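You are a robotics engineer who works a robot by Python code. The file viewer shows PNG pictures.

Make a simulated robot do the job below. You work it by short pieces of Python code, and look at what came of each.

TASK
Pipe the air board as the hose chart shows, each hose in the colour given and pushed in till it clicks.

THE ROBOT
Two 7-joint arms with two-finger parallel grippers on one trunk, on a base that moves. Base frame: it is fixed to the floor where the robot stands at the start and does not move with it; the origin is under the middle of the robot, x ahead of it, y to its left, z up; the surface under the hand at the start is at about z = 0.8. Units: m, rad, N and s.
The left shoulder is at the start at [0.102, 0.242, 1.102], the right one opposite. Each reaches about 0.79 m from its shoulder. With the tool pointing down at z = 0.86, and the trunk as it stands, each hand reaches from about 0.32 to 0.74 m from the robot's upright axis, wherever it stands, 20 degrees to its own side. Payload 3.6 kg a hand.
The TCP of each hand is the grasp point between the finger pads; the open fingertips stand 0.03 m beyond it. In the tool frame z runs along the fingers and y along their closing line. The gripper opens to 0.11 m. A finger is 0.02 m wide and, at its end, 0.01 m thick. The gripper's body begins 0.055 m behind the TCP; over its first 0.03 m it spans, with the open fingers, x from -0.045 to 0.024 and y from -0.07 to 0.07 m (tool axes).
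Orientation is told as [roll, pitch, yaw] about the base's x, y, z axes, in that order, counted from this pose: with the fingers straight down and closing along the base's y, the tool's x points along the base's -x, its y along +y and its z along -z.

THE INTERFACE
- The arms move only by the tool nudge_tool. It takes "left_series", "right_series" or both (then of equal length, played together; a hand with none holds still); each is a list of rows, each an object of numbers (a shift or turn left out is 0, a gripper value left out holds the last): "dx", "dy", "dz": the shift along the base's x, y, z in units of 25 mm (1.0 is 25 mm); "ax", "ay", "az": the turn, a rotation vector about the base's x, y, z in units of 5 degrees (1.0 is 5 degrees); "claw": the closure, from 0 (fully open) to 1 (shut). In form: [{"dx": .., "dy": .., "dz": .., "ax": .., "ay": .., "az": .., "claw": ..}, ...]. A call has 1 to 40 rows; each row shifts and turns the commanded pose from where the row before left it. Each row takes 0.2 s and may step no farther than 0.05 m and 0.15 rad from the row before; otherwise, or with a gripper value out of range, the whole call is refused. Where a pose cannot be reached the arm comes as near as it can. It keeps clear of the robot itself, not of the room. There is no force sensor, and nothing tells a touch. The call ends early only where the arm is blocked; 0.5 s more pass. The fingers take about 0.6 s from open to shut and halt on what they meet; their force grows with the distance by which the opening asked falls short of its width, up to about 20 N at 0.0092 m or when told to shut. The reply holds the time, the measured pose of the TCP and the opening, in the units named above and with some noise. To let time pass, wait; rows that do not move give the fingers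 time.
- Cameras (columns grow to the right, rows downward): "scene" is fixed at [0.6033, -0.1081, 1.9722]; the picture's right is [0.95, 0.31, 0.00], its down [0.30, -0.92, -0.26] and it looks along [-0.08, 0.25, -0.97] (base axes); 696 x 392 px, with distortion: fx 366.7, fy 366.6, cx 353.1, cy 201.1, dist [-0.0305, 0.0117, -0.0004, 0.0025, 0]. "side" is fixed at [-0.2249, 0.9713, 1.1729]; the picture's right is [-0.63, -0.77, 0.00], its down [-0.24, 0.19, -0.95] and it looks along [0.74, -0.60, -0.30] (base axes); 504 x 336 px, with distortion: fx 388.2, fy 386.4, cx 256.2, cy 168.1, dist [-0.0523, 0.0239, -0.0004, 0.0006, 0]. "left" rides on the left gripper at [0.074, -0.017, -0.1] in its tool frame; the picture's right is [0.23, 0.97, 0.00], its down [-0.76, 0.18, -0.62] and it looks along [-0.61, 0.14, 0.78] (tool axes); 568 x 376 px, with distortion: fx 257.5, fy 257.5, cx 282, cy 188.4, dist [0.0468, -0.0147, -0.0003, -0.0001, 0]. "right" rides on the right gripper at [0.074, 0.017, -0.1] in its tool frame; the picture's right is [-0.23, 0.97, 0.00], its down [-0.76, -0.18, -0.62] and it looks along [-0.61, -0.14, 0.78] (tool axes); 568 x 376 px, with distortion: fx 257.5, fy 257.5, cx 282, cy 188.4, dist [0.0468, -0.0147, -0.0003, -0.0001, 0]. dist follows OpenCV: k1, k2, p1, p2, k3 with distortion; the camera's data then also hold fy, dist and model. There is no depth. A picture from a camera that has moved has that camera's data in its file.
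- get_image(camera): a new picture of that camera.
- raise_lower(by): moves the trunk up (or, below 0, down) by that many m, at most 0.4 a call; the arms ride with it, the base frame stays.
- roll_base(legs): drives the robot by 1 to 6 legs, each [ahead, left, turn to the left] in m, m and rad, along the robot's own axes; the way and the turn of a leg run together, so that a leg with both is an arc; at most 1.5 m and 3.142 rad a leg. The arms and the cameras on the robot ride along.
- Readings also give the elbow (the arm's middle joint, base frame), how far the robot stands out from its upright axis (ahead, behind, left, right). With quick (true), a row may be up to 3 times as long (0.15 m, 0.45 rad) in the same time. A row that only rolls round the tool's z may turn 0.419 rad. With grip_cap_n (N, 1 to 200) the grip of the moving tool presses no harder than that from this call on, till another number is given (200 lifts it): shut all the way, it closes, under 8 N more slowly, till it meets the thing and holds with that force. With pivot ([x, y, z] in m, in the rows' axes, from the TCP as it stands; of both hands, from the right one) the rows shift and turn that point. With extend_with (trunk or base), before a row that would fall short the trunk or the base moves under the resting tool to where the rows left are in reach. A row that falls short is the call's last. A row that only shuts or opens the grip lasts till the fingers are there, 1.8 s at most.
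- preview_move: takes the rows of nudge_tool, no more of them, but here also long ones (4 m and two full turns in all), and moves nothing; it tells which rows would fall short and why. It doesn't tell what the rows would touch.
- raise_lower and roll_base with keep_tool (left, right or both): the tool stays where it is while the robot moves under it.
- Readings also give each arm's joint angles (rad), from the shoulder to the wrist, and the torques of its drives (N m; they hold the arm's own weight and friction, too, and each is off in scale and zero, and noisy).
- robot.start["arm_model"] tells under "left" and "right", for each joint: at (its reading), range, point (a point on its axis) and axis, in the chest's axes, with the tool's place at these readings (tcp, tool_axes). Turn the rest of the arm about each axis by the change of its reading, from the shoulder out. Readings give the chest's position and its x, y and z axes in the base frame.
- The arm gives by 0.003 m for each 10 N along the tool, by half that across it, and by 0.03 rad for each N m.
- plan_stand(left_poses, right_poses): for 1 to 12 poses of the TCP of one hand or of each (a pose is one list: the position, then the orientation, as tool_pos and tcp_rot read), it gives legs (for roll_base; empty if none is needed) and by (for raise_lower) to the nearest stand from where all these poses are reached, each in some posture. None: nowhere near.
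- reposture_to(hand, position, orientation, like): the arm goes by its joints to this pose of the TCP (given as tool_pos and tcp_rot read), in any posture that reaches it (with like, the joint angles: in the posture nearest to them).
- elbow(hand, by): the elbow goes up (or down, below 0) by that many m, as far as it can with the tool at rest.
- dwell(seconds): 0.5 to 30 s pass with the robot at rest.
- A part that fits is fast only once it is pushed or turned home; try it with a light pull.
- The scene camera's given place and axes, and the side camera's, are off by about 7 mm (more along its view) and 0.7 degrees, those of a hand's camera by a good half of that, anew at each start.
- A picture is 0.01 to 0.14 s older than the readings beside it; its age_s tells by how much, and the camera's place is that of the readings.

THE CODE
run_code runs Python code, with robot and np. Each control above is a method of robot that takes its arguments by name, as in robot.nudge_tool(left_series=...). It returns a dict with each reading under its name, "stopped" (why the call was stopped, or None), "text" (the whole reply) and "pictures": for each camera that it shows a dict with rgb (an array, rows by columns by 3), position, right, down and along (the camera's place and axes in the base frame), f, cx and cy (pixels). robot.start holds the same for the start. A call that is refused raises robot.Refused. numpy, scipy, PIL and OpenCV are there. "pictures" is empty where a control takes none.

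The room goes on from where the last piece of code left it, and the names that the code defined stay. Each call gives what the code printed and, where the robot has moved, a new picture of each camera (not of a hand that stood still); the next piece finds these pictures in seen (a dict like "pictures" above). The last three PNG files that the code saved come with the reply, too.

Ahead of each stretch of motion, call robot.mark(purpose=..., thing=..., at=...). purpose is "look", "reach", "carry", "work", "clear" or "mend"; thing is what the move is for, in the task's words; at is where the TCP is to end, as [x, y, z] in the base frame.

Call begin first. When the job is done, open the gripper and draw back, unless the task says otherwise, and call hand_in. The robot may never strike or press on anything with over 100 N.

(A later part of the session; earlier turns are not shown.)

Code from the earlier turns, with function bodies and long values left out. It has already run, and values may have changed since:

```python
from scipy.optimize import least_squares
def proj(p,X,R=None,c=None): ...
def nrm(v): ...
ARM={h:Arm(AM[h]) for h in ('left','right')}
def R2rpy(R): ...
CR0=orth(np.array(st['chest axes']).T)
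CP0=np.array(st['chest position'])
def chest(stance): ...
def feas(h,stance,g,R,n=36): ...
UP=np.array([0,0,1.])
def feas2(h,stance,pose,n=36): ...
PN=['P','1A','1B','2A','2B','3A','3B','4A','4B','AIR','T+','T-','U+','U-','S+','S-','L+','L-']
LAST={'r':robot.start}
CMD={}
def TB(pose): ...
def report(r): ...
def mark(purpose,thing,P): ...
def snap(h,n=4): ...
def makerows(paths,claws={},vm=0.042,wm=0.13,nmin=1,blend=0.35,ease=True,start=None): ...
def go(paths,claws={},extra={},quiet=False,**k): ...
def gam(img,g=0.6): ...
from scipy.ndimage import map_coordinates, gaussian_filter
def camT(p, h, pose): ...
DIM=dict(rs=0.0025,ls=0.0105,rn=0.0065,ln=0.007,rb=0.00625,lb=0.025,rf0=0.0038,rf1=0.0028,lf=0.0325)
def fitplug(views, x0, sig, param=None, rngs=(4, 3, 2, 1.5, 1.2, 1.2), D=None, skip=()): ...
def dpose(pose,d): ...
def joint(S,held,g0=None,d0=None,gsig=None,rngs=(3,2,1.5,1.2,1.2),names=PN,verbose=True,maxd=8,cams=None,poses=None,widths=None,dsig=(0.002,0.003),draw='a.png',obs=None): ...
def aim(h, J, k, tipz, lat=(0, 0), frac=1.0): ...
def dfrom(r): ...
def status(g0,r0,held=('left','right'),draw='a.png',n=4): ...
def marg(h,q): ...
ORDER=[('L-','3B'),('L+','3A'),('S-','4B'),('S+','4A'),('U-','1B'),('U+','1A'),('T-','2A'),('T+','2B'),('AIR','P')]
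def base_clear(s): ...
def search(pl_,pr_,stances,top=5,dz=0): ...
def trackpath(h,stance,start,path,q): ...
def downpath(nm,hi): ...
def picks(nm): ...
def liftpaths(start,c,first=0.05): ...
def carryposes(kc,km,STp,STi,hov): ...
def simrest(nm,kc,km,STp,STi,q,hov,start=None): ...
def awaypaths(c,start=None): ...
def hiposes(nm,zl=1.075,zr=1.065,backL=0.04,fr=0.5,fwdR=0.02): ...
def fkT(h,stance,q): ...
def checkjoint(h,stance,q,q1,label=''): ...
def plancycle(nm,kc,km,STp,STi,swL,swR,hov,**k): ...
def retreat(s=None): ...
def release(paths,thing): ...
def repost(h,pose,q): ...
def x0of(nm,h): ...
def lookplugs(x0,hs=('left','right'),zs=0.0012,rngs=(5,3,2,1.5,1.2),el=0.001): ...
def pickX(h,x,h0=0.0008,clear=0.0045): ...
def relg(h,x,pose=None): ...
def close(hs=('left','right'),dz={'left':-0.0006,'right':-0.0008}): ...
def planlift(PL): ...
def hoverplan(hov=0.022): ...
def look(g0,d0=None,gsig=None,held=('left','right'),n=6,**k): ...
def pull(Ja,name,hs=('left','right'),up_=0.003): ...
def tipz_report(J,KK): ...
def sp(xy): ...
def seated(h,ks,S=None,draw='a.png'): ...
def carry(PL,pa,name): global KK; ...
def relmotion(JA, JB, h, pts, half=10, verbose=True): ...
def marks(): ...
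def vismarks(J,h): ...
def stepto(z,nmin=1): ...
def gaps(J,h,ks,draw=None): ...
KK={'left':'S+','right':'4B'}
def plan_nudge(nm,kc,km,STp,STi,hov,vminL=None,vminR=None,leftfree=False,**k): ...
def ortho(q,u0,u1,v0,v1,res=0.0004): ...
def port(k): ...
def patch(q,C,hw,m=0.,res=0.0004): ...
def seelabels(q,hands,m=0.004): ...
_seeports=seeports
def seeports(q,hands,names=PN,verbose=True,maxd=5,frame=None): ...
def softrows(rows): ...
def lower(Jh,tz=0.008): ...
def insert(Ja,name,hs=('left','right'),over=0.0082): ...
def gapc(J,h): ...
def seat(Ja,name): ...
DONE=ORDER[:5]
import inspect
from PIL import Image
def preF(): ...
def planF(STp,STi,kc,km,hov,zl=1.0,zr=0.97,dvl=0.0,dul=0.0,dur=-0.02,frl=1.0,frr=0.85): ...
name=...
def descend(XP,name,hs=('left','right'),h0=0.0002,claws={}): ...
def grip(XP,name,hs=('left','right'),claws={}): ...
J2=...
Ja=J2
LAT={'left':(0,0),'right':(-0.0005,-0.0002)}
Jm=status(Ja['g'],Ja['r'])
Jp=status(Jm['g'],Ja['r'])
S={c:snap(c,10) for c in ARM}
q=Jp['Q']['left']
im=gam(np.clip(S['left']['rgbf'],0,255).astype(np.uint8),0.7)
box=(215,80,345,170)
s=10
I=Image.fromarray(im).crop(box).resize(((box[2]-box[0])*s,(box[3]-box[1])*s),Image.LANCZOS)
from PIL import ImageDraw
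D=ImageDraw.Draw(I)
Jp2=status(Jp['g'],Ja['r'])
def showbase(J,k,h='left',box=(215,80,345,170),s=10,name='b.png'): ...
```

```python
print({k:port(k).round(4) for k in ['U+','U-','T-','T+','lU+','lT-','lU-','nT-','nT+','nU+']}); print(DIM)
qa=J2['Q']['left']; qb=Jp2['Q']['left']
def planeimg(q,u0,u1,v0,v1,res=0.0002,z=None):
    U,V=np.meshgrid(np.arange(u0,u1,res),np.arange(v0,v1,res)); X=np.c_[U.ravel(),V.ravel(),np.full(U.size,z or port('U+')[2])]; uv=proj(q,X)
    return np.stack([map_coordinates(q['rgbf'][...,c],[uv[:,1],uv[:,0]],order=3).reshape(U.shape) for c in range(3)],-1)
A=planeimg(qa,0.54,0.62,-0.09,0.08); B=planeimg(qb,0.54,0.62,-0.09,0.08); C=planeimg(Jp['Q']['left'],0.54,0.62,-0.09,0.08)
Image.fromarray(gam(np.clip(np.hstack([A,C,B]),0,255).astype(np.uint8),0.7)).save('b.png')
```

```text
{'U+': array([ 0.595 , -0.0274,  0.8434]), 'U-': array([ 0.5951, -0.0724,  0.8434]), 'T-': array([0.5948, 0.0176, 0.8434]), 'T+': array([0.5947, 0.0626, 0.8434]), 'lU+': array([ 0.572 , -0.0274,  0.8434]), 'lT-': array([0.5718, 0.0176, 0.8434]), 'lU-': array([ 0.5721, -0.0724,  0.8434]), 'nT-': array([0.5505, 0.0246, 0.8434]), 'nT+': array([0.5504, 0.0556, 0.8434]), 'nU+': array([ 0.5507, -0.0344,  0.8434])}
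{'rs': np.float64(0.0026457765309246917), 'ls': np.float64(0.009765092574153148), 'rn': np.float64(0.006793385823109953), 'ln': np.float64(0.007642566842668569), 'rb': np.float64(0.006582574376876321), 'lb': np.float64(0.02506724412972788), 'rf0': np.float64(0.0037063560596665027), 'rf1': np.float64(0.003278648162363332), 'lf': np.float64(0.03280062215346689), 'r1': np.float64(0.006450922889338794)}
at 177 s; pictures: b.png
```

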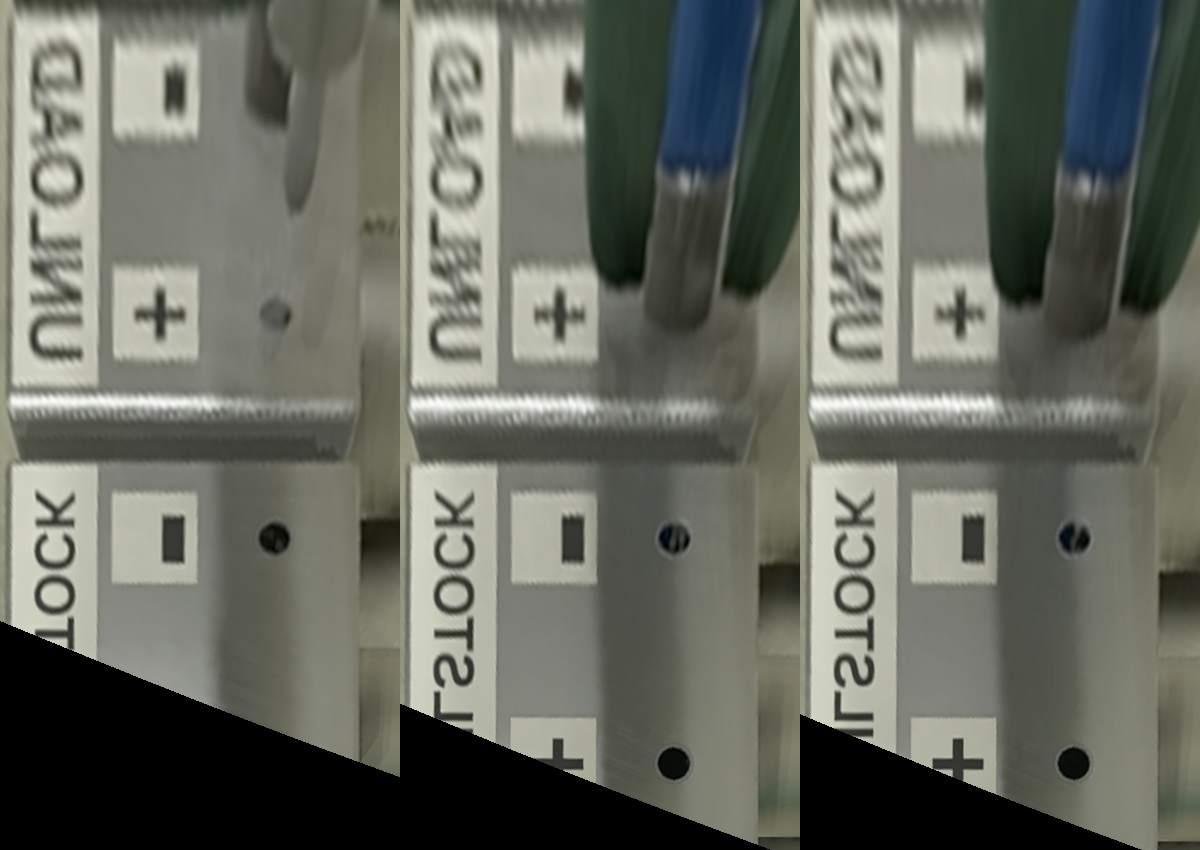

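```python
showbase(Jp2,'U+','right',box=(360,0,470,70),s=12,name='b.png')
print(Jp2['Q']['right']['position'], proj(Jp2['Q']['right'],np.array([port('U+'),port('U-')])))
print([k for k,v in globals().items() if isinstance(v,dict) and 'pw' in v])
for k,v in list(globals().items()):
    if isinstance(v,dict) and 'pw' in v and 'left' in v['pw']: print(k,v['pw']['left'][0].round(4),v['pw']['left'][1].round(3),(v['g']['left'][:3]*1000).round(2),np.degrees(v['g']['left'][3:]).round(1),(v['d']['left']*1000).round(1))
```

```text
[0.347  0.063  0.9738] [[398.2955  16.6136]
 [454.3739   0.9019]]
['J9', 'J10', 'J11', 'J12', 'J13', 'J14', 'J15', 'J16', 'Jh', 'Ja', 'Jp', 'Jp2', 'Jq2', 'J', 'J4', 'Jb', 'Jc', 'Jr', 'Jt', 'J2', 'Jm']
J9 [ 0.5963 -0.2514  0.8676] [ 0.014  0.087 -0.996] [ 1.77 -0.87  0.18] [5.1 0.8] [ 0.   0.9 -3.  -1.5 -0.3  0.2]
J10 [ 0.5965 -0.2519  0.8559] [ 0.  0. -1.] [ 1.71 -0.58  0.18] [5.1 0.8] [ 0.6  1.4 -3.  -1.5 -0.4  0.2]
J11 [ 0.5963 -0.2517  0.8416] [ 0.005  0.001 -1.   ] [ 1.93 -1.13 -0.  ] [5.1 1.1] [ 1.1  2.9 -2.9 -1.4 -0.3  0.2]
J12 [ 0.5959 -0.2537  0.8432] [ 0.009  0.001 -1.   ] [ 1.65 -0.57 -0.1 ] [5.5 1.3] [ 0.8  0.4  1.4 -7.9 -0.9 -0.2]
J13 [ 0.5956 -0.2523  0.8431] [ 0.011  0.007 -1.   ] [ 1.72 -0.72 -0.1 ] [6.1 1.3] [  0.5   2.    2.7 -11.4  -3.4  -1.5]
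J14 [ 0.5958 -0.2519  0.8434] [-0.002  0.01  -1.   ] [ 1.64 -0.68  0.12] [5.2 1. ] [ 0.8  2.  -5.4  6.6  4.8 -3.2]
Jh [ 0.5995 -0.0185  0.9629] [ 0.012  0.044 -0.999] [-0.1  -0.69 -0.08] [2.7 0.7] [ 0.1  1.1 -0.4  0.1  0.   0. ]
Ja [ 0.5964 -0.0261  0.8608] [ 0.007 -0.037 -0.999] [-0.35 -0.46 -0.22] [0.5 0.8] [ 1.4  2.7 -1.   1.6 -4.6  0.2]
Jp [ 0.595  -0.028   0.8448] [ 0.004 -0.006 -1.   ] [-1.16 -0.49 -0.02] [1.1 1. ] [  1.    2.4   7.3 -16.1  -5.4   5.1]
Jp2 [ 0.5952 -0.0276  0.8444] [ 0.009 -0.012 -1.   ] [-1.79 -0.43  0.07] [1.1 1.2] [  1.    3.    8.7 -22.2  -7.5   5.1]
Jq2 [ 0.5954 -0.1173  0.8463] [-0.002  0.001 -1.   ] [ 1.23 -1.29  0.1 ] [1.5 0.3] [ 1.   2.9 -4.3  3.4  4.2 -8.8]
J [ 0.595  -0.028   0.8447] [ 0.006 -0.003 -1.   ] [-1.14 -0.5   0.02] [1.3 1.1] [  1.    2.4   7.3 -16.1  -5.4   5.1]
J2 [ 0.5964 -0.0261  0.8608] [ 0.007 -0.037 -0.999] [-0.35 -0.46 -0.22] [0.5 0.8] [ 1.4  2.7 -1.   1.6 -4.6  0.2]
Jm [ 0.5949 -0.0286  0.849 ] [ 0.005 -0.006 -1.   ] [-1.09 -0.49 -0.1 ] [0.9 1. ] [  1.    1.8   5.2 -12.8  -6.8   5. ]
at 177 s; pictures: b.png
```

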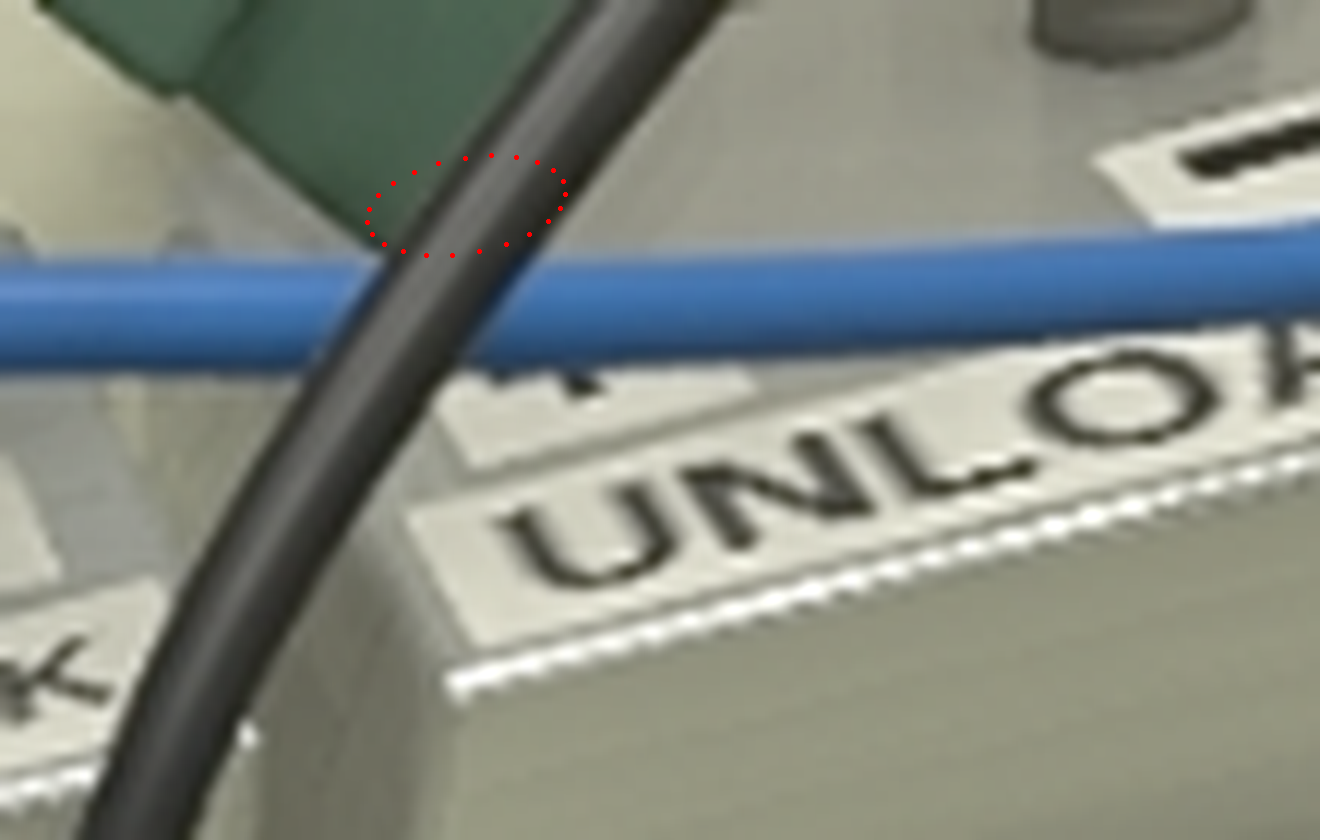

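```python
z=-DIM['ls']-0.0107
W=[aim('left',Ja,'U+',z,l) for l in [(0.0015,0.0008),(0.0012,-0.001),(0.001,0)]]
rows=[]
for w in W:
    rr,pp=makerows({'left':[w]}); rows+=rr['left']; CMD['left']=pp['left'][-1]
r=robot.nudge_tool(left_series=rows); report(r)
Jp3=status(Jp2['g'],Ja['r']); print([round(gapc(Jp3,h),2) for h in ARM])
showbase(Jp3,'U+')
A=planeimg(Jp2['Q']['left'],0.56,0.62,-0.07,0.03,res=0.0001); B=planeimg(Jp3['Q']['left'],0.56,0.62,-0.07,0.03,res=0.0001)
Image.fromarray(gam(np.clip(np.hstack([A,B]),0,255).astype(np.uint8),0.7)).save('c.png')
```

```text
t 177.2 base [ -0.078   0.169 -20.532] chest [-0.0624, 0.1277, 1.1091]
  left [ 0.5951 -0.0061  0.8733]  rd-cmd [0.3 0.7 7.8] cam-cmd [-1.2  1.   9.2] rot [-1.   -0.16 -0.04] w 0.0126 q [ 1.47  0.39 -1.24  1.    2.08 -1.12 -0.51]
  right [0.4182 0.0832 0.8696]  rd-cmd [-0.3  0.5  8. ] cam-cmd [0.2 0.7 6.4] rot [-0.22 -1.38 -0.02] w 0.013 q [ 1.56  0.07 -1.96  1.91  0.48 -1.79 -0.74]
left tip [ 0.5955 -0.029   0.8335] sd [0.52 1.95 0.83] axis [ 0.006 -0.006 -1.   ] | g a,n,y [-2.13 -0.47  0.15] pitch,yaw [1.2 1.2] sd [0.2  0.46 0.21] [1.4 0.5]
right tip [0.4438 0.0839 0.8343] sd [0.5  0.32 0.54] axis [ 0.011 -0.008 -1.   ] | g a,n,y [1.8  0.02 0.14] pitch,yaw [1.9 0.7] sd [0.54 0.42 0.16] [0.8 0.5]
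  left d [  0.4   1.5   7.4 -16.8  -3.2  -0.6] ports ['T-'] rms 0.0
  right d [ -1.3   1.3   6.9  -5.9 -24.7  -2. ] ports ['2A', '2B', 'AIR', 'l1B', 'l2A', 'lT+', 'lT-', 'nT+', 'nT-', 'nU+', 'nU-', 'nA1', 'nA2'] rms 0.05
  edges {('left', 'left'): 20, ('right', 'right'): 27} cost 7.1
left tip - port [ 0.54 -1.62 -9.91] gap -0.15 gap if centred 0.33
right tip - port [-0.76 -0.51 -9.08] gap 0.69 gap if centred -0.54
left force on hand [-2.2  3.9 15.8]
right force on hand [ 1.5 -1.8 15.4]
[np.float64(-0.15), np.float64(-0.54)]
at 177 s; pictures: scene, side, a.png, b.png, c.png
```

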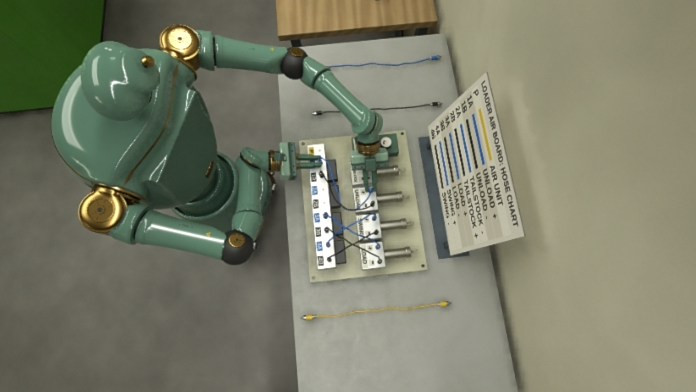

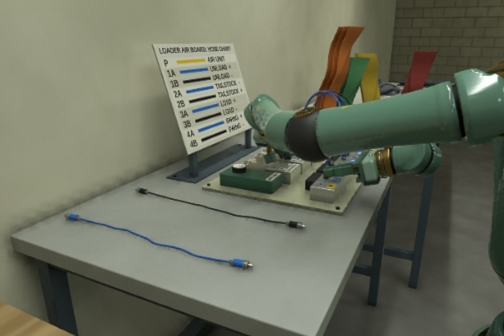

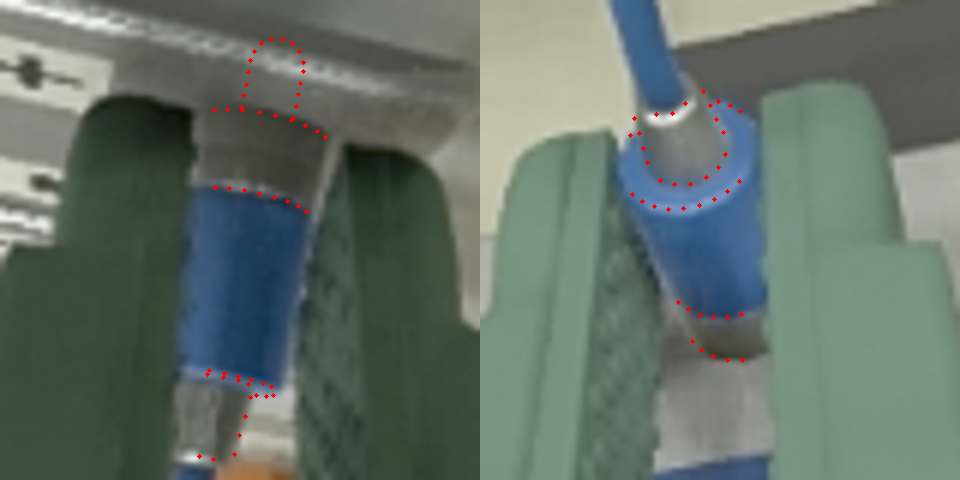

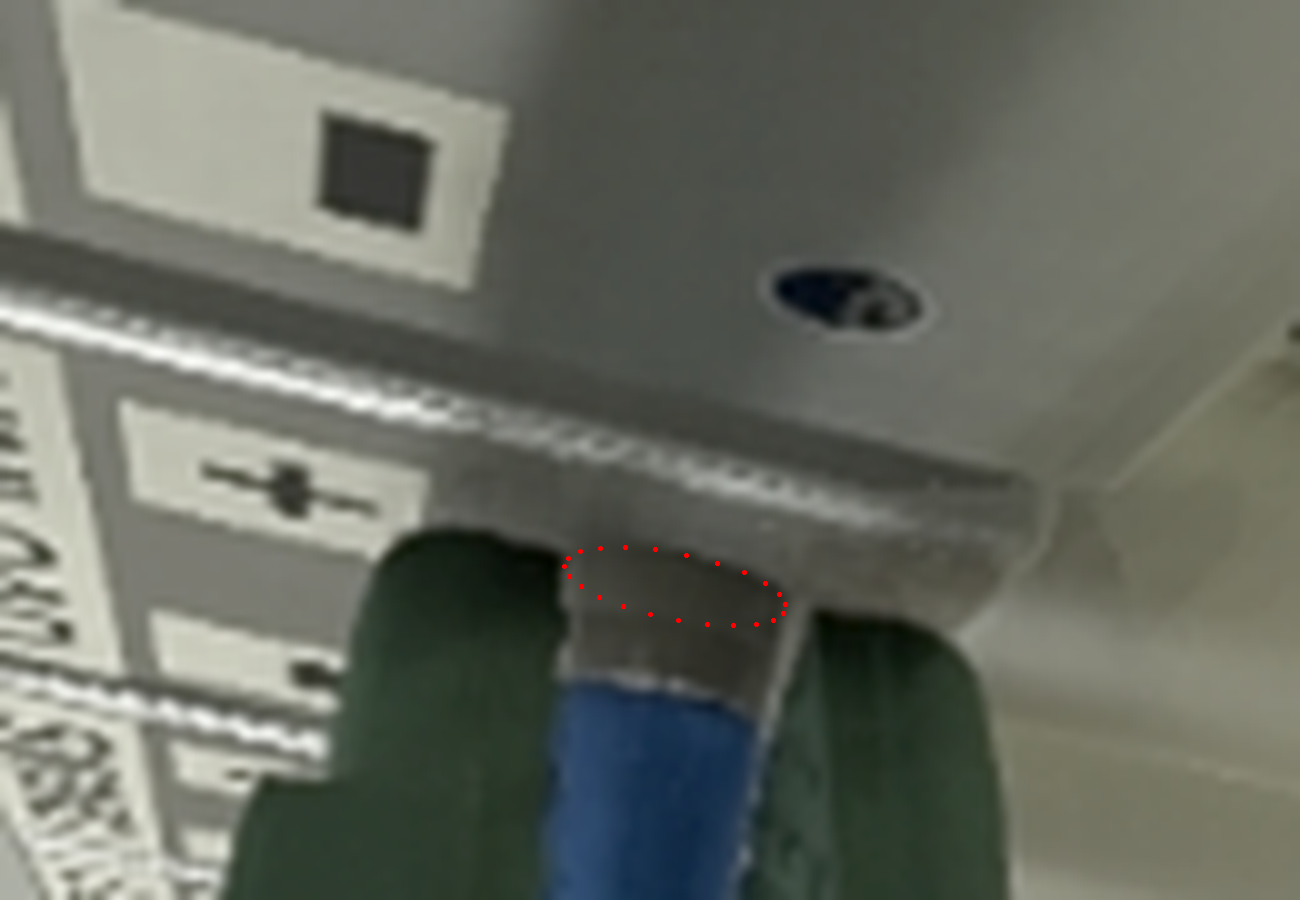

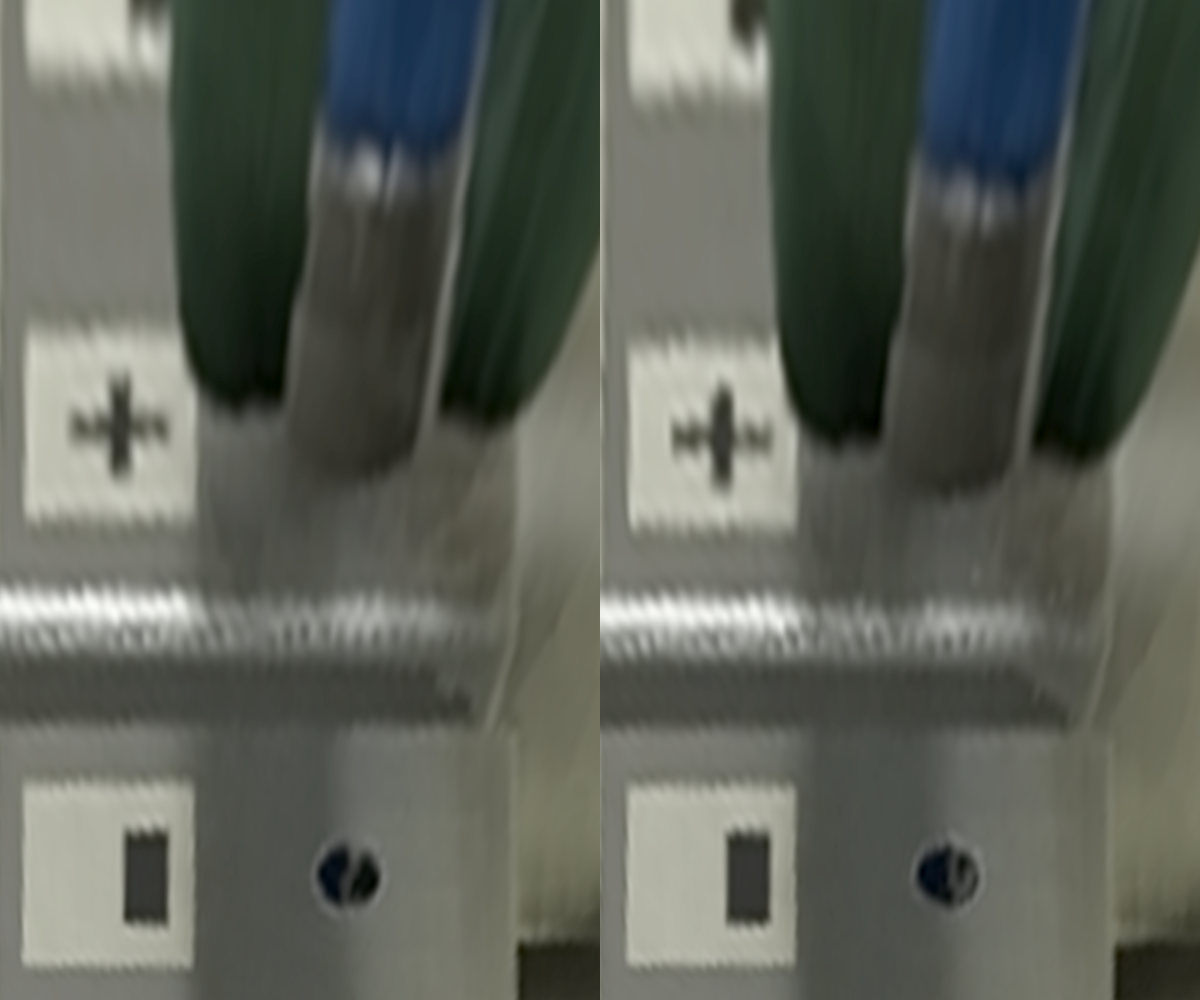

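```python
def leftgap(J,k,h='left',verbose=True,w=0.0126):
    p=J['S'][h]; pose=J['pose'][h]; hd=[(J['pose'][c],w) for c in ARM]; d=np.zeros(6)
    for it in range(3):
        q=camT(p,h,dpose(pose,d)); ob=seelabels(q,hd,0.003); ob.update(_seeports(q,hd,[x for x in PN if x not in [y for z in DONE for y in z] and x!=k and x not in KK.values()],False,3,port))
        X=np.array([port(x) for x in ob]); U=np.array(list(ob.values()))
        o=least_squares(lambda d:np.r_[(proj(camT(p,h,dpose(pose,d)),X)-U).ravel()/0.12,d/np.array([.002]*3+[.005]*3)],d,x_scale=0.001,loss='soft_l1'); d=o.x
    q=camT(p,h,dpose(pose,d)); hd=[(dpose(pose,d),w)]
    z0=J['pw'][h][0][2]-port(k)[2]+d[2]
    x,sd,c=fitplug([(q,hd)],[0,0,z0,0,0],[0.0002,0.0002,0.003,0.015,0.015],param=lambda x:(port(k)+x[:3],nrm(np.r_[x[3:],-1])),rngs=(2,1.5,1.2),skip=('s','t','f','fh'))
    if verbose: print(list(ob),'rms',np.sqrt(np.mean((proj(q,X)-U)**2)).round(2),'d',(d*1000).round(1),'| plug',(x*1000).round(2),'sd',(sd[2]*1000).round(2),c)
    return x[2],q
for J in (Jm,Jp,Jp2,Jp3): leftgap(J,'U+')
```

```text
['lT-', 'lU+', 'nT-', 'nU+', 'nU-', '2B', 'T-'] rms 0.07 d [-0.   0.2  0.2 -1.5 -1.3  0.8] | plug [-0.05 -0.01  5.94 14.47  1.15] sd 0.16 (np.float64(7.130348782097252), 24)
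['lT-', 'nT-', 'nU+', '2B', 'T+', 'T-'] rms 0.1 d [ 0.  -0.1  0.  -1.3 -0.3 -0.5] | plug [-0.06 -0.01  1.52 14.5  -1.03] sd 0.16 (np.float64(5.684468539827395), 21)
['lT-', 'nT-', 'nU+', '2B', 'T+', 'T-'] rms 0.09 d [-0.   0.1  0.   0.7  0.   0.4] | plug [-0.01 -0.    0.96  7.89 -0.67] sd 0.16 (np.float64(3.63147342175826), 14)
['lT-', 'nT-', 'nU+', 'T+', 'T-'] rms 0.1 d [-0.2  1.7  0.7 -1.6  1.  -0.2] | plug [-0.02 -0.01  0.59  7.7  -2.43] sd 0.16 (np.float64(4.4112433926662025), 15)
at 177 s; pictures: none, as the robot has not moved
```

```python
z=-DIM['ls']-0.0117
W=[aim('left',Ja,'U+',z,l) for l in [(0.0008,0.0018),(0.0002,0.0008),(0.0008,0.0008)]]
rows=[]
for w in W:
    rr,pp=makerows({'left':[w]}); rows+=rr['left']; CMD['left']=pp['left'][-1]
r=robot.nudge_tool(left_series=rows); report(r)
Jp4=status(Jp3['g'],Ja['r'],n=8); leftgap(Jp4,'U+')
showbase(Jp4,'U+')
```

```text
t 177.9 base [ -0.078   0.169 -20.532] chest [-0.0625, 0.1263, 1.1075]
  left [ 0.595  -0.0059  0.8731]  rd-cmd [0.4 0.1 8.6] cam-cmd [-0.8  0.6 10.4] rot [-1.2  -0.33  0.08] w 0.0126 q [ 1.48  0.4  -1.28  1.01  2.1  -1.09 -0.52]
  right [0.4183 0.0831 0.8696]  rd-cmd [-0.3  0.5  8. ] cam-cmd [0.1 0.7 6.4] rot [-0.16 -1.35  0.  ] w 0.013 q [ 1.56  0.07 -1.96  1.91  0.48 -1.8  -0.74]
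left tip [ 0.5954 -0.0278  0.8342] sd [0.39 0.87 0.25] axis [ 0.007 -0.015 -1.   ] | g a,n,y [-2.22 -0.54  0.22] pitch,yaw [1.  1.2] sd [0.21 0.47 0.22] [1.4 0.5]
right tip [0.4438 0.0839 0.8344] sd [0.5  0.32 0.55] axis [ 0.009 -0.008 -1.   ] | g a,n,y [1.81 0.02 0.13] pitch,yaw [1.9 0.7] sd [0.55 0.42 0.16] [0.8 0.5]
  left d [  0.4   2.3   8.8 -22.8  -3.9   1.1] ports ['2B', 'T+', 'T-'] rms 0.05
  right d [ -1.3   1.3   6.9  -4.9 -24.   -1.7] ports ['2A', '2B', 'AIR', 'l1B', 'l2A', 'lT+', 'lT-', 'nT+', 'nT-', 'nU+', 'nU-', 'nA1', 'nA2'] rms 0.05
  edges {('left', 'left'): 17, ('right', 'right'): 27} cost 5.6
left tip - port [ 0.45 -0.44 -9.27] gap 0.5 gap if centred 0.59
right tip - port [-0.8  -0.5  -9.06] gap 0.71 gap if centred -0.55
left force on hand [-2.1  3.2 18.9]
right force on hand [ 0.2 -1.  15.6]
['lT-', 'nT-', 'nU+', '2B', 'T+', 'T-'] rms 0.11 d [-0.   0.3  0.1  1.5 -0.2  1.4] | plug [-0.02 -0.    0.52  6.39 -1.23] sd 0.16 (np.float64(3.6949021113132434), 15)
at 178 s; pictures: scene, side, a.png, b.png
```

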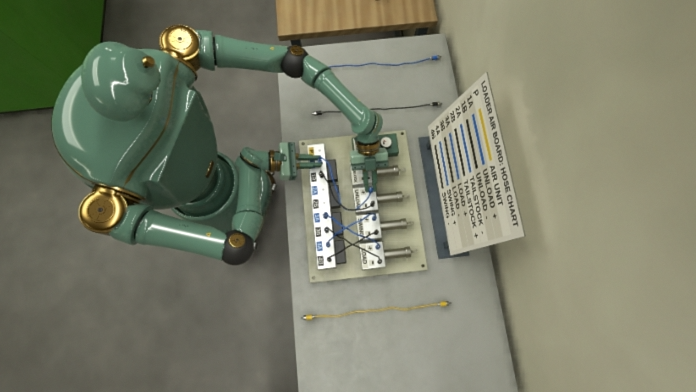

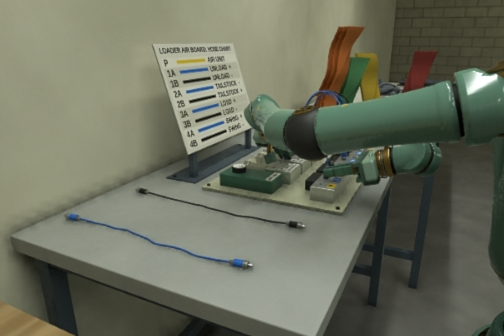

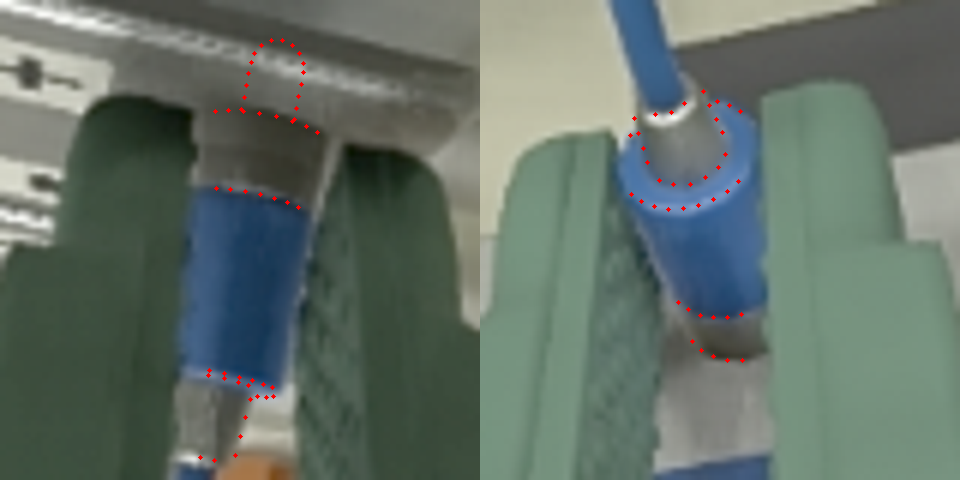

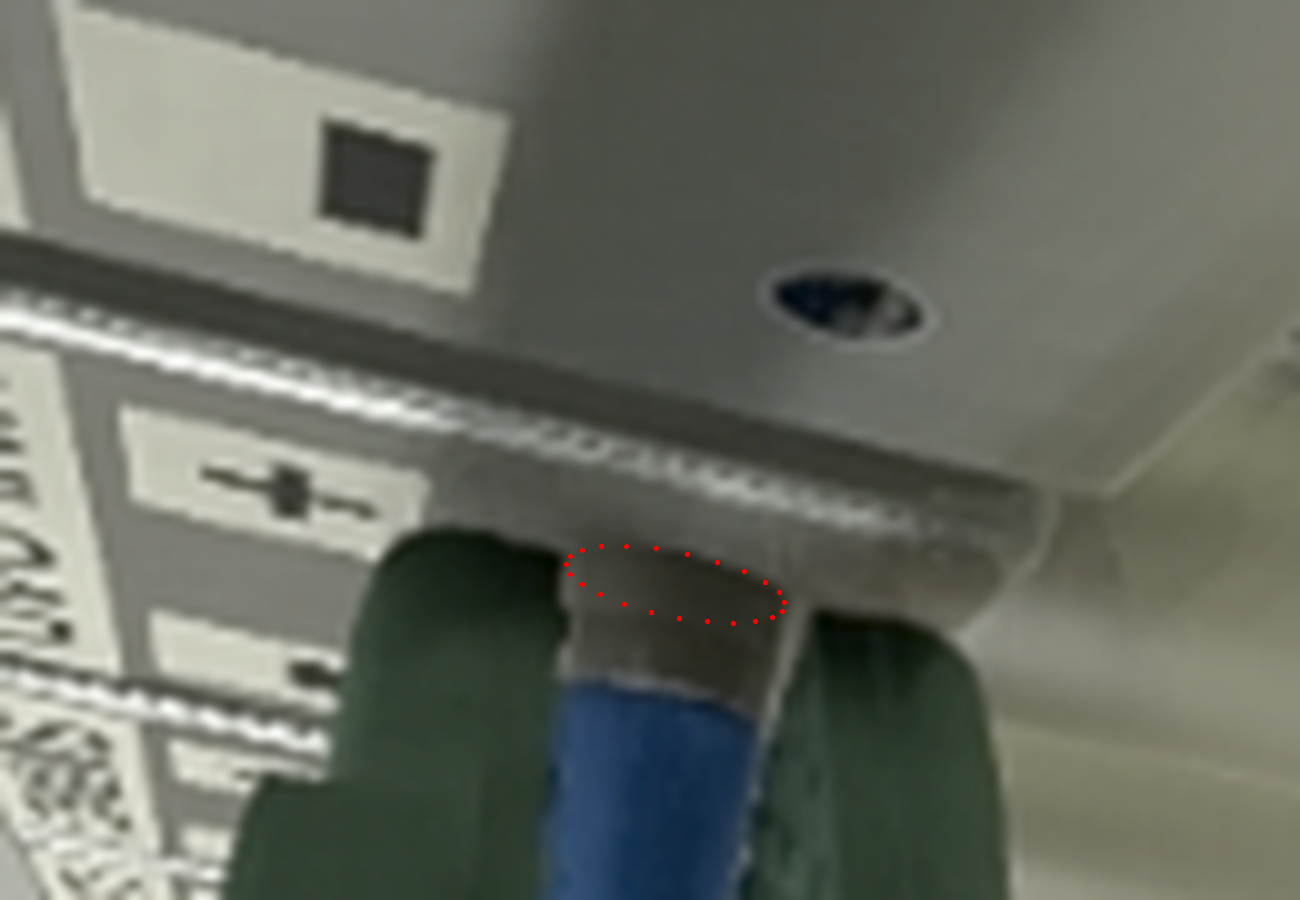

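```python
t={'left':[aim('left',Ja,'U+',-DIM['ls']+0.0001,(0.0002,0.0002))],'right':[aim('right',Ja,'1A',-DIM['ls']+0.0018,LAT['right'])]}
mark('work',name,t['right'][0][0]); go(t,nmin=2)
Jq=status(Jp4['g'],Ja['r'],draw='b.png'); leftgap(Jq,'U+'); relmotion(Jp4,Jq,'right',vismarks(Jp4,'right'))
```

```text
t 178.6 base [ -0.078   0.169 -20.532] chest [-0.058, 0.1276, 1.1068]
  left [ 0.5952 -0.0065  0.8737]  rd-cmd [ 1.2  0.1 -2.6] cam-cmd [ 1.1  1.6 -0.7] rot [-0.21  0.15  0.05] w 0.0126 q [ 1.5   0.4  -1.29  1.03  2.09 -1.1  -0.48]
  right [0.4181 0.0825 0.8708]  rd-cmd [-0.4 -0.1 -0.8] cam-cmd [-1.   1.3 -2.7] rot [0.1  0.36 0.28] w 0.013 q [ 1.57  0.07 -1.94  1.93  0.51 -1.79 -0.75]
left tip [ 0.5955 -0.0271  0.8344] sd [0.39 0.83 0.24] axis [ 0.003  0.007 -1.   ] | g a,n,y [-2.15 -0.58  0.22] pitch,yaw [1.1 1.3] sd [0.2  0.46 0.21] [1.4 0.5]
right tip [0.4436 0.0839 0.8344] sd [0.42 0.31 0.56] axis [-0.021 -0.002 -1.   ] | g a,n,y [1.8  0.04 0.11] pitch,yaw [2.1 0.7] sd [0.54 0.41 0.15] [0.7 0.5]
  left d [ 1.2  2.7 -2.3 -2.5  0.8  2. ] ports ['2B', 'T+', 'T-'] rms 0.01
  right d [-0.5  0.9 -2.3  1.2  4.2  3. ] ports ['2A', '2B', 'AIR', 'l1B', 'l2A', 'lT-', 'nT+', 'nT-', 'nA1', 'nA2'] rms 0.08
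  edges {('left', 'left'): 18, ('right', 'right'): 31} cost 6.8
left tip - port [ 0.49  0.21 -9.05] gap 0.71 gap if centred 0.69
right tip - port [-0.99 -0.52 -9.03] gap 0.73 gap if centred -0.48
left force on hand [-0.2 -0.8 -1.1]
right force on hand [ 4.8  4.4 -5.6]
['lT-', 'nT-', 'nU+', '2B', 'T+', 'T-'] rms 0.08 d [-0.  -0.1 -0.  -1.2 -0.3 -0.5] | plug [-0.01  0.01  0.82  6.12  0.07] sd 0.16 (np.float64(4.597890599788788), 19)
right 5 patches rms 0.02 rot mrad [ 4.4 25.7  4.8] collar moved mm [ 0.16 -0.12 -0.14]
at 179 s; pictures: scene, side, b.png
```

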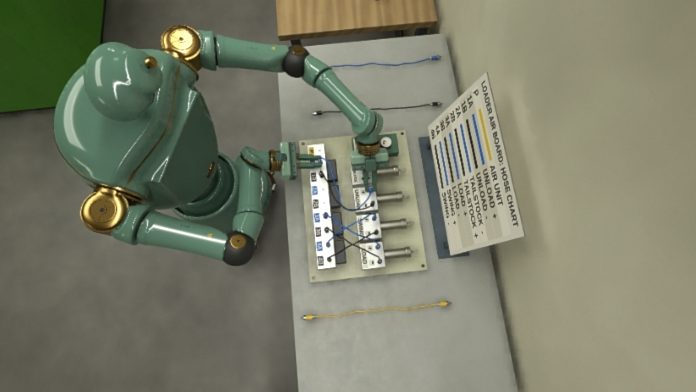

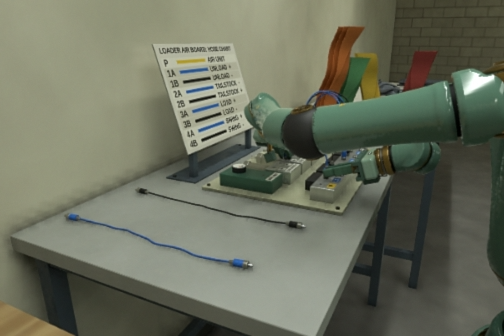

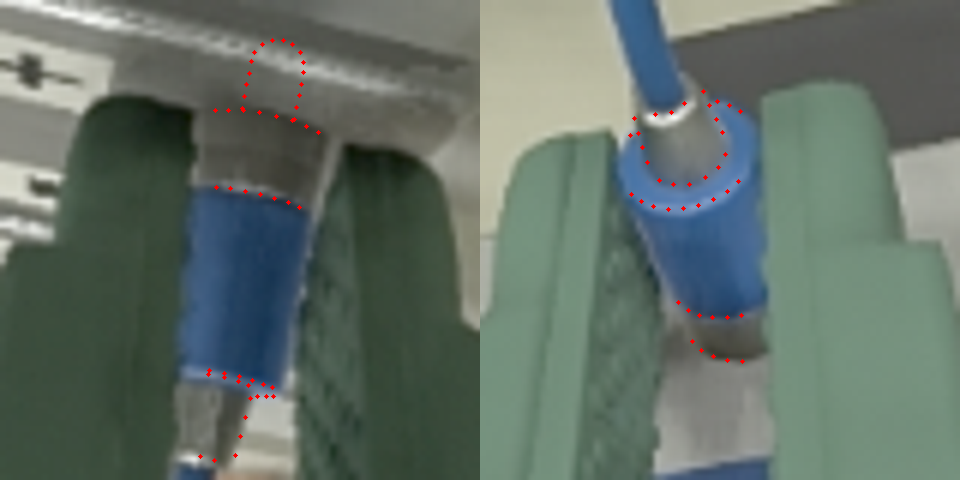

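```python
def footimg(q,k,res=0.00005):
    P=port(k); c=q['position']; e1=nrm(np.r_[(c-P)[:2],0]); e2=np.cross(UP,e1)
    # the vertical plane through the near edge of the collar, facing the camera
    A,Z=np.meshgrid(np.arange(-0.009,0.009,res),np.arange(0.012,-0.006,-res))
    X=P+A.ravel()[:,None]*e2+np.sqrt(np.clip(0.0068**2-A.ravel()**2,0,1))[:,None]*e1+Z.ravel()[:,None]*UP; uv=proj(q,X)
    im=np.stack([map_coordinates(q['rgbf'][...,c_],[uv[:,1],uv[:,0]],order=3).reshape(A.shape) for c_ in range(3)],-1)
    im=gam(np.clip(im,0,255).astype(np.uint8),0.7).copy()
    for z in (0,DIM['ln']): j=int(round((0.012-z)/res)); im[j,:40]=(255,0,0); im[j,-40:]=(255,0,0)
    return im
_,qA=leftgap(J2,'U+'); _,q4=leftgap(Jp4,'U+'); _,q5=leftgap(Jq,'U+'); _,q1=leftgap(Jp,'U+')
ims=[footimg(qA,'U-'),footimg(q1,'U+'),footimg(q4,'U+'),footimg(q5,'U+')]
Image.fromarray(np.hstack(ims)).save('b.png')
for im in ims:
    pr=im[:,150:210].astype(float).mean((1,2)); g=np.gradient(gaussian_filter(pr,3)); j=200+np.argmax(g[200:280]); print('foot z mm',round((0.012-j*0.00005)*1000,2), pr[[200,220,240,260,280]].round(0))
```

```text
['l3A', 'lT-', 'lU+', 'lU-', 'nU+', 'nU-', '2B', 'T-'] rms 0.06 d [-0.  -0.1 -0.1 -1.6 -0.1 -1.3] | plug [ 0.07  0.01 16.76 -4.23 -0.82] sd 0.15 (np.float64(3.53056799094682), 22)
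['lT-', 'nT-', 'nU+', '2B', 'T+', 'T-'] rms 0.11 d [-0.   0.3  0.1  1.5 -0.2  1.4] | plug [-0.02 -0.    0.52  6.39 -1.23] sd 0.16 (np.float64(3.6949021113132434), 15)
['lT-', 'nT-', 'nU+', '2B', 'T+', 'T-'] rms 0.08 d [-0.  -0.1 -0.  -1.2 -0.3 -0.5] | plug [-0.01  0.01  0.82  6.12  0.07] sd 0.16 (np.float64(4.597890599788788), 19)
['lT-', 'nT-', 'nU+', '2B', 'T+', 'T-'] rms 0.1 d [ 0.  -0.1  0.  -1.3 -0.3 -0.5] | plug [-0.06 -0.01  1.52 14.5  -1.03] sd 0.16 (np.float64(5.684468539827395), 21)
foot z mm -0.15 [ 51.  48.  73. 116. 114.]
foot z mm 1.0 [48. 58. 73. 81. 88.]
foot z mm 0.0 [43. 40. 56. 79. 85.]
foot z mm 0.25 [51. 46. 69. 76. 82.]
at 179 s; pictures: b.png
```

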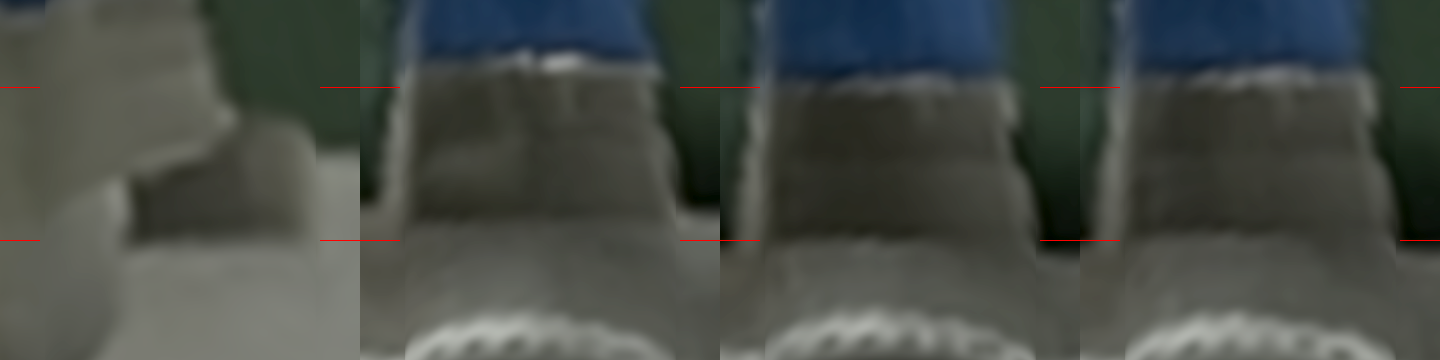

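```python
DONE=ORDER[:6]; SKIP=set()
st=[(u,v,hd) for u in (0.0,0.025,0.04) for v in (0.5,0.55,0.6) for hd in (-26,-20,-14)]
res=search(picks('L3')['left'],picks('L3')['right'],st,top=8)
```

```text
at 179 s; pictures: none, as the robot has not moved
```

```python
pk=picks('L3'); print(pk['left'][0],pk['right'][0])
for s_ in [(0.025,0.55,-20),(0.04,0.5,-20),(0.04,0.5,-30),(0.04,0.45,-35)]:
    print(s_,round(base_clear(s_),3),[[(round(np.degrees(x[0])),x[1].round(2)[3],round(x[2],2)) for x in feas2(h,s_,pk[h],18) if x[1][5]<0 and x[1][0]>0.4] for h in ARM])
st=[(u,v,hd) for u in (0.04,0.06,0.08) for v in (0.3,0.35,0.4,0.45,0.5) for hd in (-45,-35,-25,-15)]
res=search(pk['left'],pk['right'],st,top=8)
```

```text
[0.8748 0.4648 0.8291] [0.4887 0.4672 0.8324]
(0.025, 0.55, -20) 0.055 [[], [(-140, np.float64(1.0), np.float64(0.0)), (-120, np.float64(1.0), np.float64(0.14)), (-100, np.float64(1.0), np.float64(0.19)), (-80, np.float64(1.0), np.float64(0.19)), (-60, np.float64(1.0), np.float64(0.14))]]
(0.04, 0.5, -20) 0.04 [[(-140, np.float64(0.59), np.float64(0.0)), (-120, np.float64(0.59), np.float64(0.08)), (-100, np.float64(0.59), np.float64(0.04)), (-80, np.float64(0.59), np.float64(0.04)), (-60, np.float64(0.59), np.float64(0.08)), (-40, np.float64(0.59), np.float64(0.14)), (-20, np.float64(0.59), np.float64(0.23)), (0, np.float64(0.59), np.float64(0.32)), (20, np.float64(0.59), np.float64(0.42)), (40, np.float64(0.59), np.float64(0.5)), (60, np.float64(0.59), np.float64(0.55)), (80, np.float64(0.59), np.float64(0.55)), (100, np.float64(0.59), np.float64(0.55)), (120, np.float64(0.59), np.float64(0.46)), (140, np.float64(0.59), np.float64(0.12))], [(-120, np.float64(0.95), np.float64(0.03)), (-100, np.float64(0.95), np.float64(0.07)), (-80, np.float64(0.95), np.float64(0.07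)), (-60, np.float64(0.95), np.float64(0.03))]]
(0.04, 0.5, -30) 0.04 [[(-140, np.float64(1.03), np.float64(0.1)), (-80, np.float64(1.03), np.float64(0.01)), (-60, np.float64(1.03), np.float64(0.09)), (-40, np.float64(1.03), np.float64(0.2)), (-20, np.float64(1.03), np.float64(0.35)), (0, np.float64(1.03), np.float64(0.51)), (20, np.float64(1.03), np.float64(0.67)), (40, np.float64(1.03), np.float64(0.82)), (60, np.float64(1.03), np.float64(0.94)), (80, np.float64(1.03), np.float64(1.0)), (100, np.float64(1.03), np.float64(0.79)), (120, np.float64(1.03), np.float64(0.38)), (140, np.float64(1.03), np.float64(0.01))], []]
(0.04, 0.45, -35) 0.046 [[(-140, np.float64(1.28), np.float64(0.16)), (-120, np.float64(1.28), np.float64(0.19)), (-100, np.float64(1.28), np.float64(0.12)), (-80, np.float64(1.28), np.float64(0.02)), (-40, np.float64(1.28), np.float64(0.2)), (-20, np.float64(1.28), np.float64(0.45)), (0, np.float64(1.28), np.float64(0.65)), (20, np.float64(1.28), np.float64(0.85)), (40, np.float64(1.28), np.float64(1.04)), (60, np.float64(1.28), np.float64(1.21)), (80, np.float64(1.28), np.float64(1.24)), (100, np.float64(1.28), np.float64(0.75)), (120, np.float64(1.28), np.float64(0.25))], []]
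at 179 s; pictures: none, as the robot has not moved
```

```python
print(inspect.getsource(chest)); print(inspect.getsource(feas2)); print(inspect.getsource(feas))
out=[]
for u in (0.03,0.045):
  for v in (0.46,0.5,0.54,0.58,0.62,0.66):
    for hd in (-34,-30,-26,-22,-18):
        s_=(u,v,hd); L=[x for x in feas2(h:='left',s_,pk['left'],18) if x[1][5]<0 and x[1][0]>0.4 and x[0]>0.6]; R=[x for x in feas2('right',s_,pk['right'],24) if x[1][5]<0 and x[1][0]>0.4]
        if L and R:
            a=max(L,key=lambda x:x[2]); b_=max(R,key=lambda x:x[2]); out.append((min(a[1][3]-0.45,b_[2]),s_,round(base_clear(s_),3),a[1][3].round(2),round(b_[2],2),b_[1].round(2)))
out.sort(key=lambda x:-x[0])
for x in out[:12]: print(x)
```

```text
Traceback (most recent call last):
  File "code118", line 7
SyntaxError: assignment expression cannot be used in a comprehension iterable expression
at 179 s; pictures: none, as the robot has not moved
```

```python
out=[]
for u in (0.03,0.045):
  for v in (0.46,0.5,0.54,0.58,0.62,0.66):
    for hd in (-34,-30,-26,-22,-18):
        s_=(u,v,hd); L=[x for x in feas2('left',s_,pk['left'],18) if x[1][5]<0 and x[1][0]>0.4 and x[0]>0.6]; R=[x for x in feas2('right',s_,pk['right'],24) if x[1][5]<0 and x[1][0]>0.4]
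        if L and R:
            a=max(L,key=lambda x:x[2]); b_=max(R,key=lambda x:x[2]); out.append((round(float(min(a[1][3]-0.45,b_[2])),2),s_,round(float(base_clear(s_)),3),float(a[1][3].round(2)),round(float(b_[2]),2),b_[1].round(2)))
out.sort(key=lambda x:-x[0])
for x in out[:12]: print(x)
```

```text
(0.06, (0.045, 0.5, -18), 0.035, 0.51, 0.15, array([ 1.57, -0.25, -1.57,  1.06,  2.37, -2.16, -1.51]))
(0.05, (0.045, 0.54, -22), 0.035, 0.5, 0.16, array([ 1.57, -0.24, -1.57,  1.05,  2.37, -2.19, -1.57]))
(0.03, (0.045, 0.5, -22), 0.035, 0.76, 0.03, array([ 1.57, -0.37, -1.57,  0.91,  2.36, -2.18, -1.58]))
(0.03, (0.045, 0.54, -26), 0.035, 0.76, 0.03, array([ 1.57, -0.37, -1.57,  0.9 ,  2.36, -2.21, -1.65]))
(0.02, (0.045, 0.58, -30), 0.036, 0.73, 0.02, array([ 1.57, -0.38, -1.57,  0.86,  2.35, -2.24, -1.73]))
(0.01, (0.045, 0.46, -18), 0.039, 0.75, 0.01, array([ 1.57, -0.39, -1.57,  0.9 ,  2.36, -2.15, -1.53]))
(-0.0, (0.045, 0.58, -26), 0.036, 0.45, 0.15, array([ 1.58, -0.25, -1.57,  1.02,  2.36, -2.22, -1.65]))
(-0.15, (0.045, 0.62, -30), 0.043, 0.3, 0.14, array([ 1.58, -0.27, -1.56,  0.96,  2.36, -2.25, -1.74]))
at 179 s; pictures: none, as the robot has not moved
```

```python
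def p6(pose): P,R=TB(pose); return [float(x) for x in np.r_[P,R2rpy(R)]]
r_=robot.plan_stand(left_poses=[p6(pk['left'])],right_poses=[p6(pk['right'])]); print(r_['text'][:600] if isinstance(r_,dict) else r_)
print(LAST['r']['text'][:2500])
print(CP0,CR0.round(3))
```

```text
legs: [[0.15, 0.225, 0.0], [0.0, 0.0, 0.262]]
by: 0.0
t: 178.6
left_tool_pos: [0.5439, 0.2419, 0.8737]
left_tcp_rot: [-0.027, -0.794, -1.112]
left_grip_width: 0.0126
left_joint angles: [1.497, 0.401, -1.29, 1.03, 2.093, -1.105, -0.485]
left_joint torques: [20.01, 0.39, 6.75, 2.29, 0.61, 0.5, 0.02]
left_elbow: [0.2234, 0.4804, 1.0219]
right_tool_pos: [0.3458, 0.2491, 0.8708]
right_tcp_rot: [-0.034, 1.235, -2.732]
right_grip_width: 0.013
right_joint angles: [1.567, 0.073, -1.941, 1.93, 0.513, -1.789, -0.75]
right_joint torques: [13.99, 0.9, 6.9, 2.26, -1.47, -1.4, -0.15]
right_elbow: [0.277, -0.0902, 1.017]
left joints allow a turn about the tool's z of: [2.618, -3.84]
right joints allow a turn about the tool's z of: [3.84, -2.967]
trunk travel left (down, up): [-0.221, 0.542]
robot x, y, heading: [-0.1415, 0.1208, 0.071]
stands out: [0.737, 0.311, 0.412, 0.307]
chest position: [-0.058, 0.1276, 1.1068]
chest axes: [[0.9711, 0.0649, -0.2299], [-0.0668, 0.9978, -0.0005], [0.2293, 0.0159, 0.9732]]
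[0.0838 0.0004 1.1065] [[ 0.973 -0.     0.23 ]
 [-0.     1.     0.   ]
 [-0.23  -0.     0.973]]
at 179 s; pictures: scene, side
```

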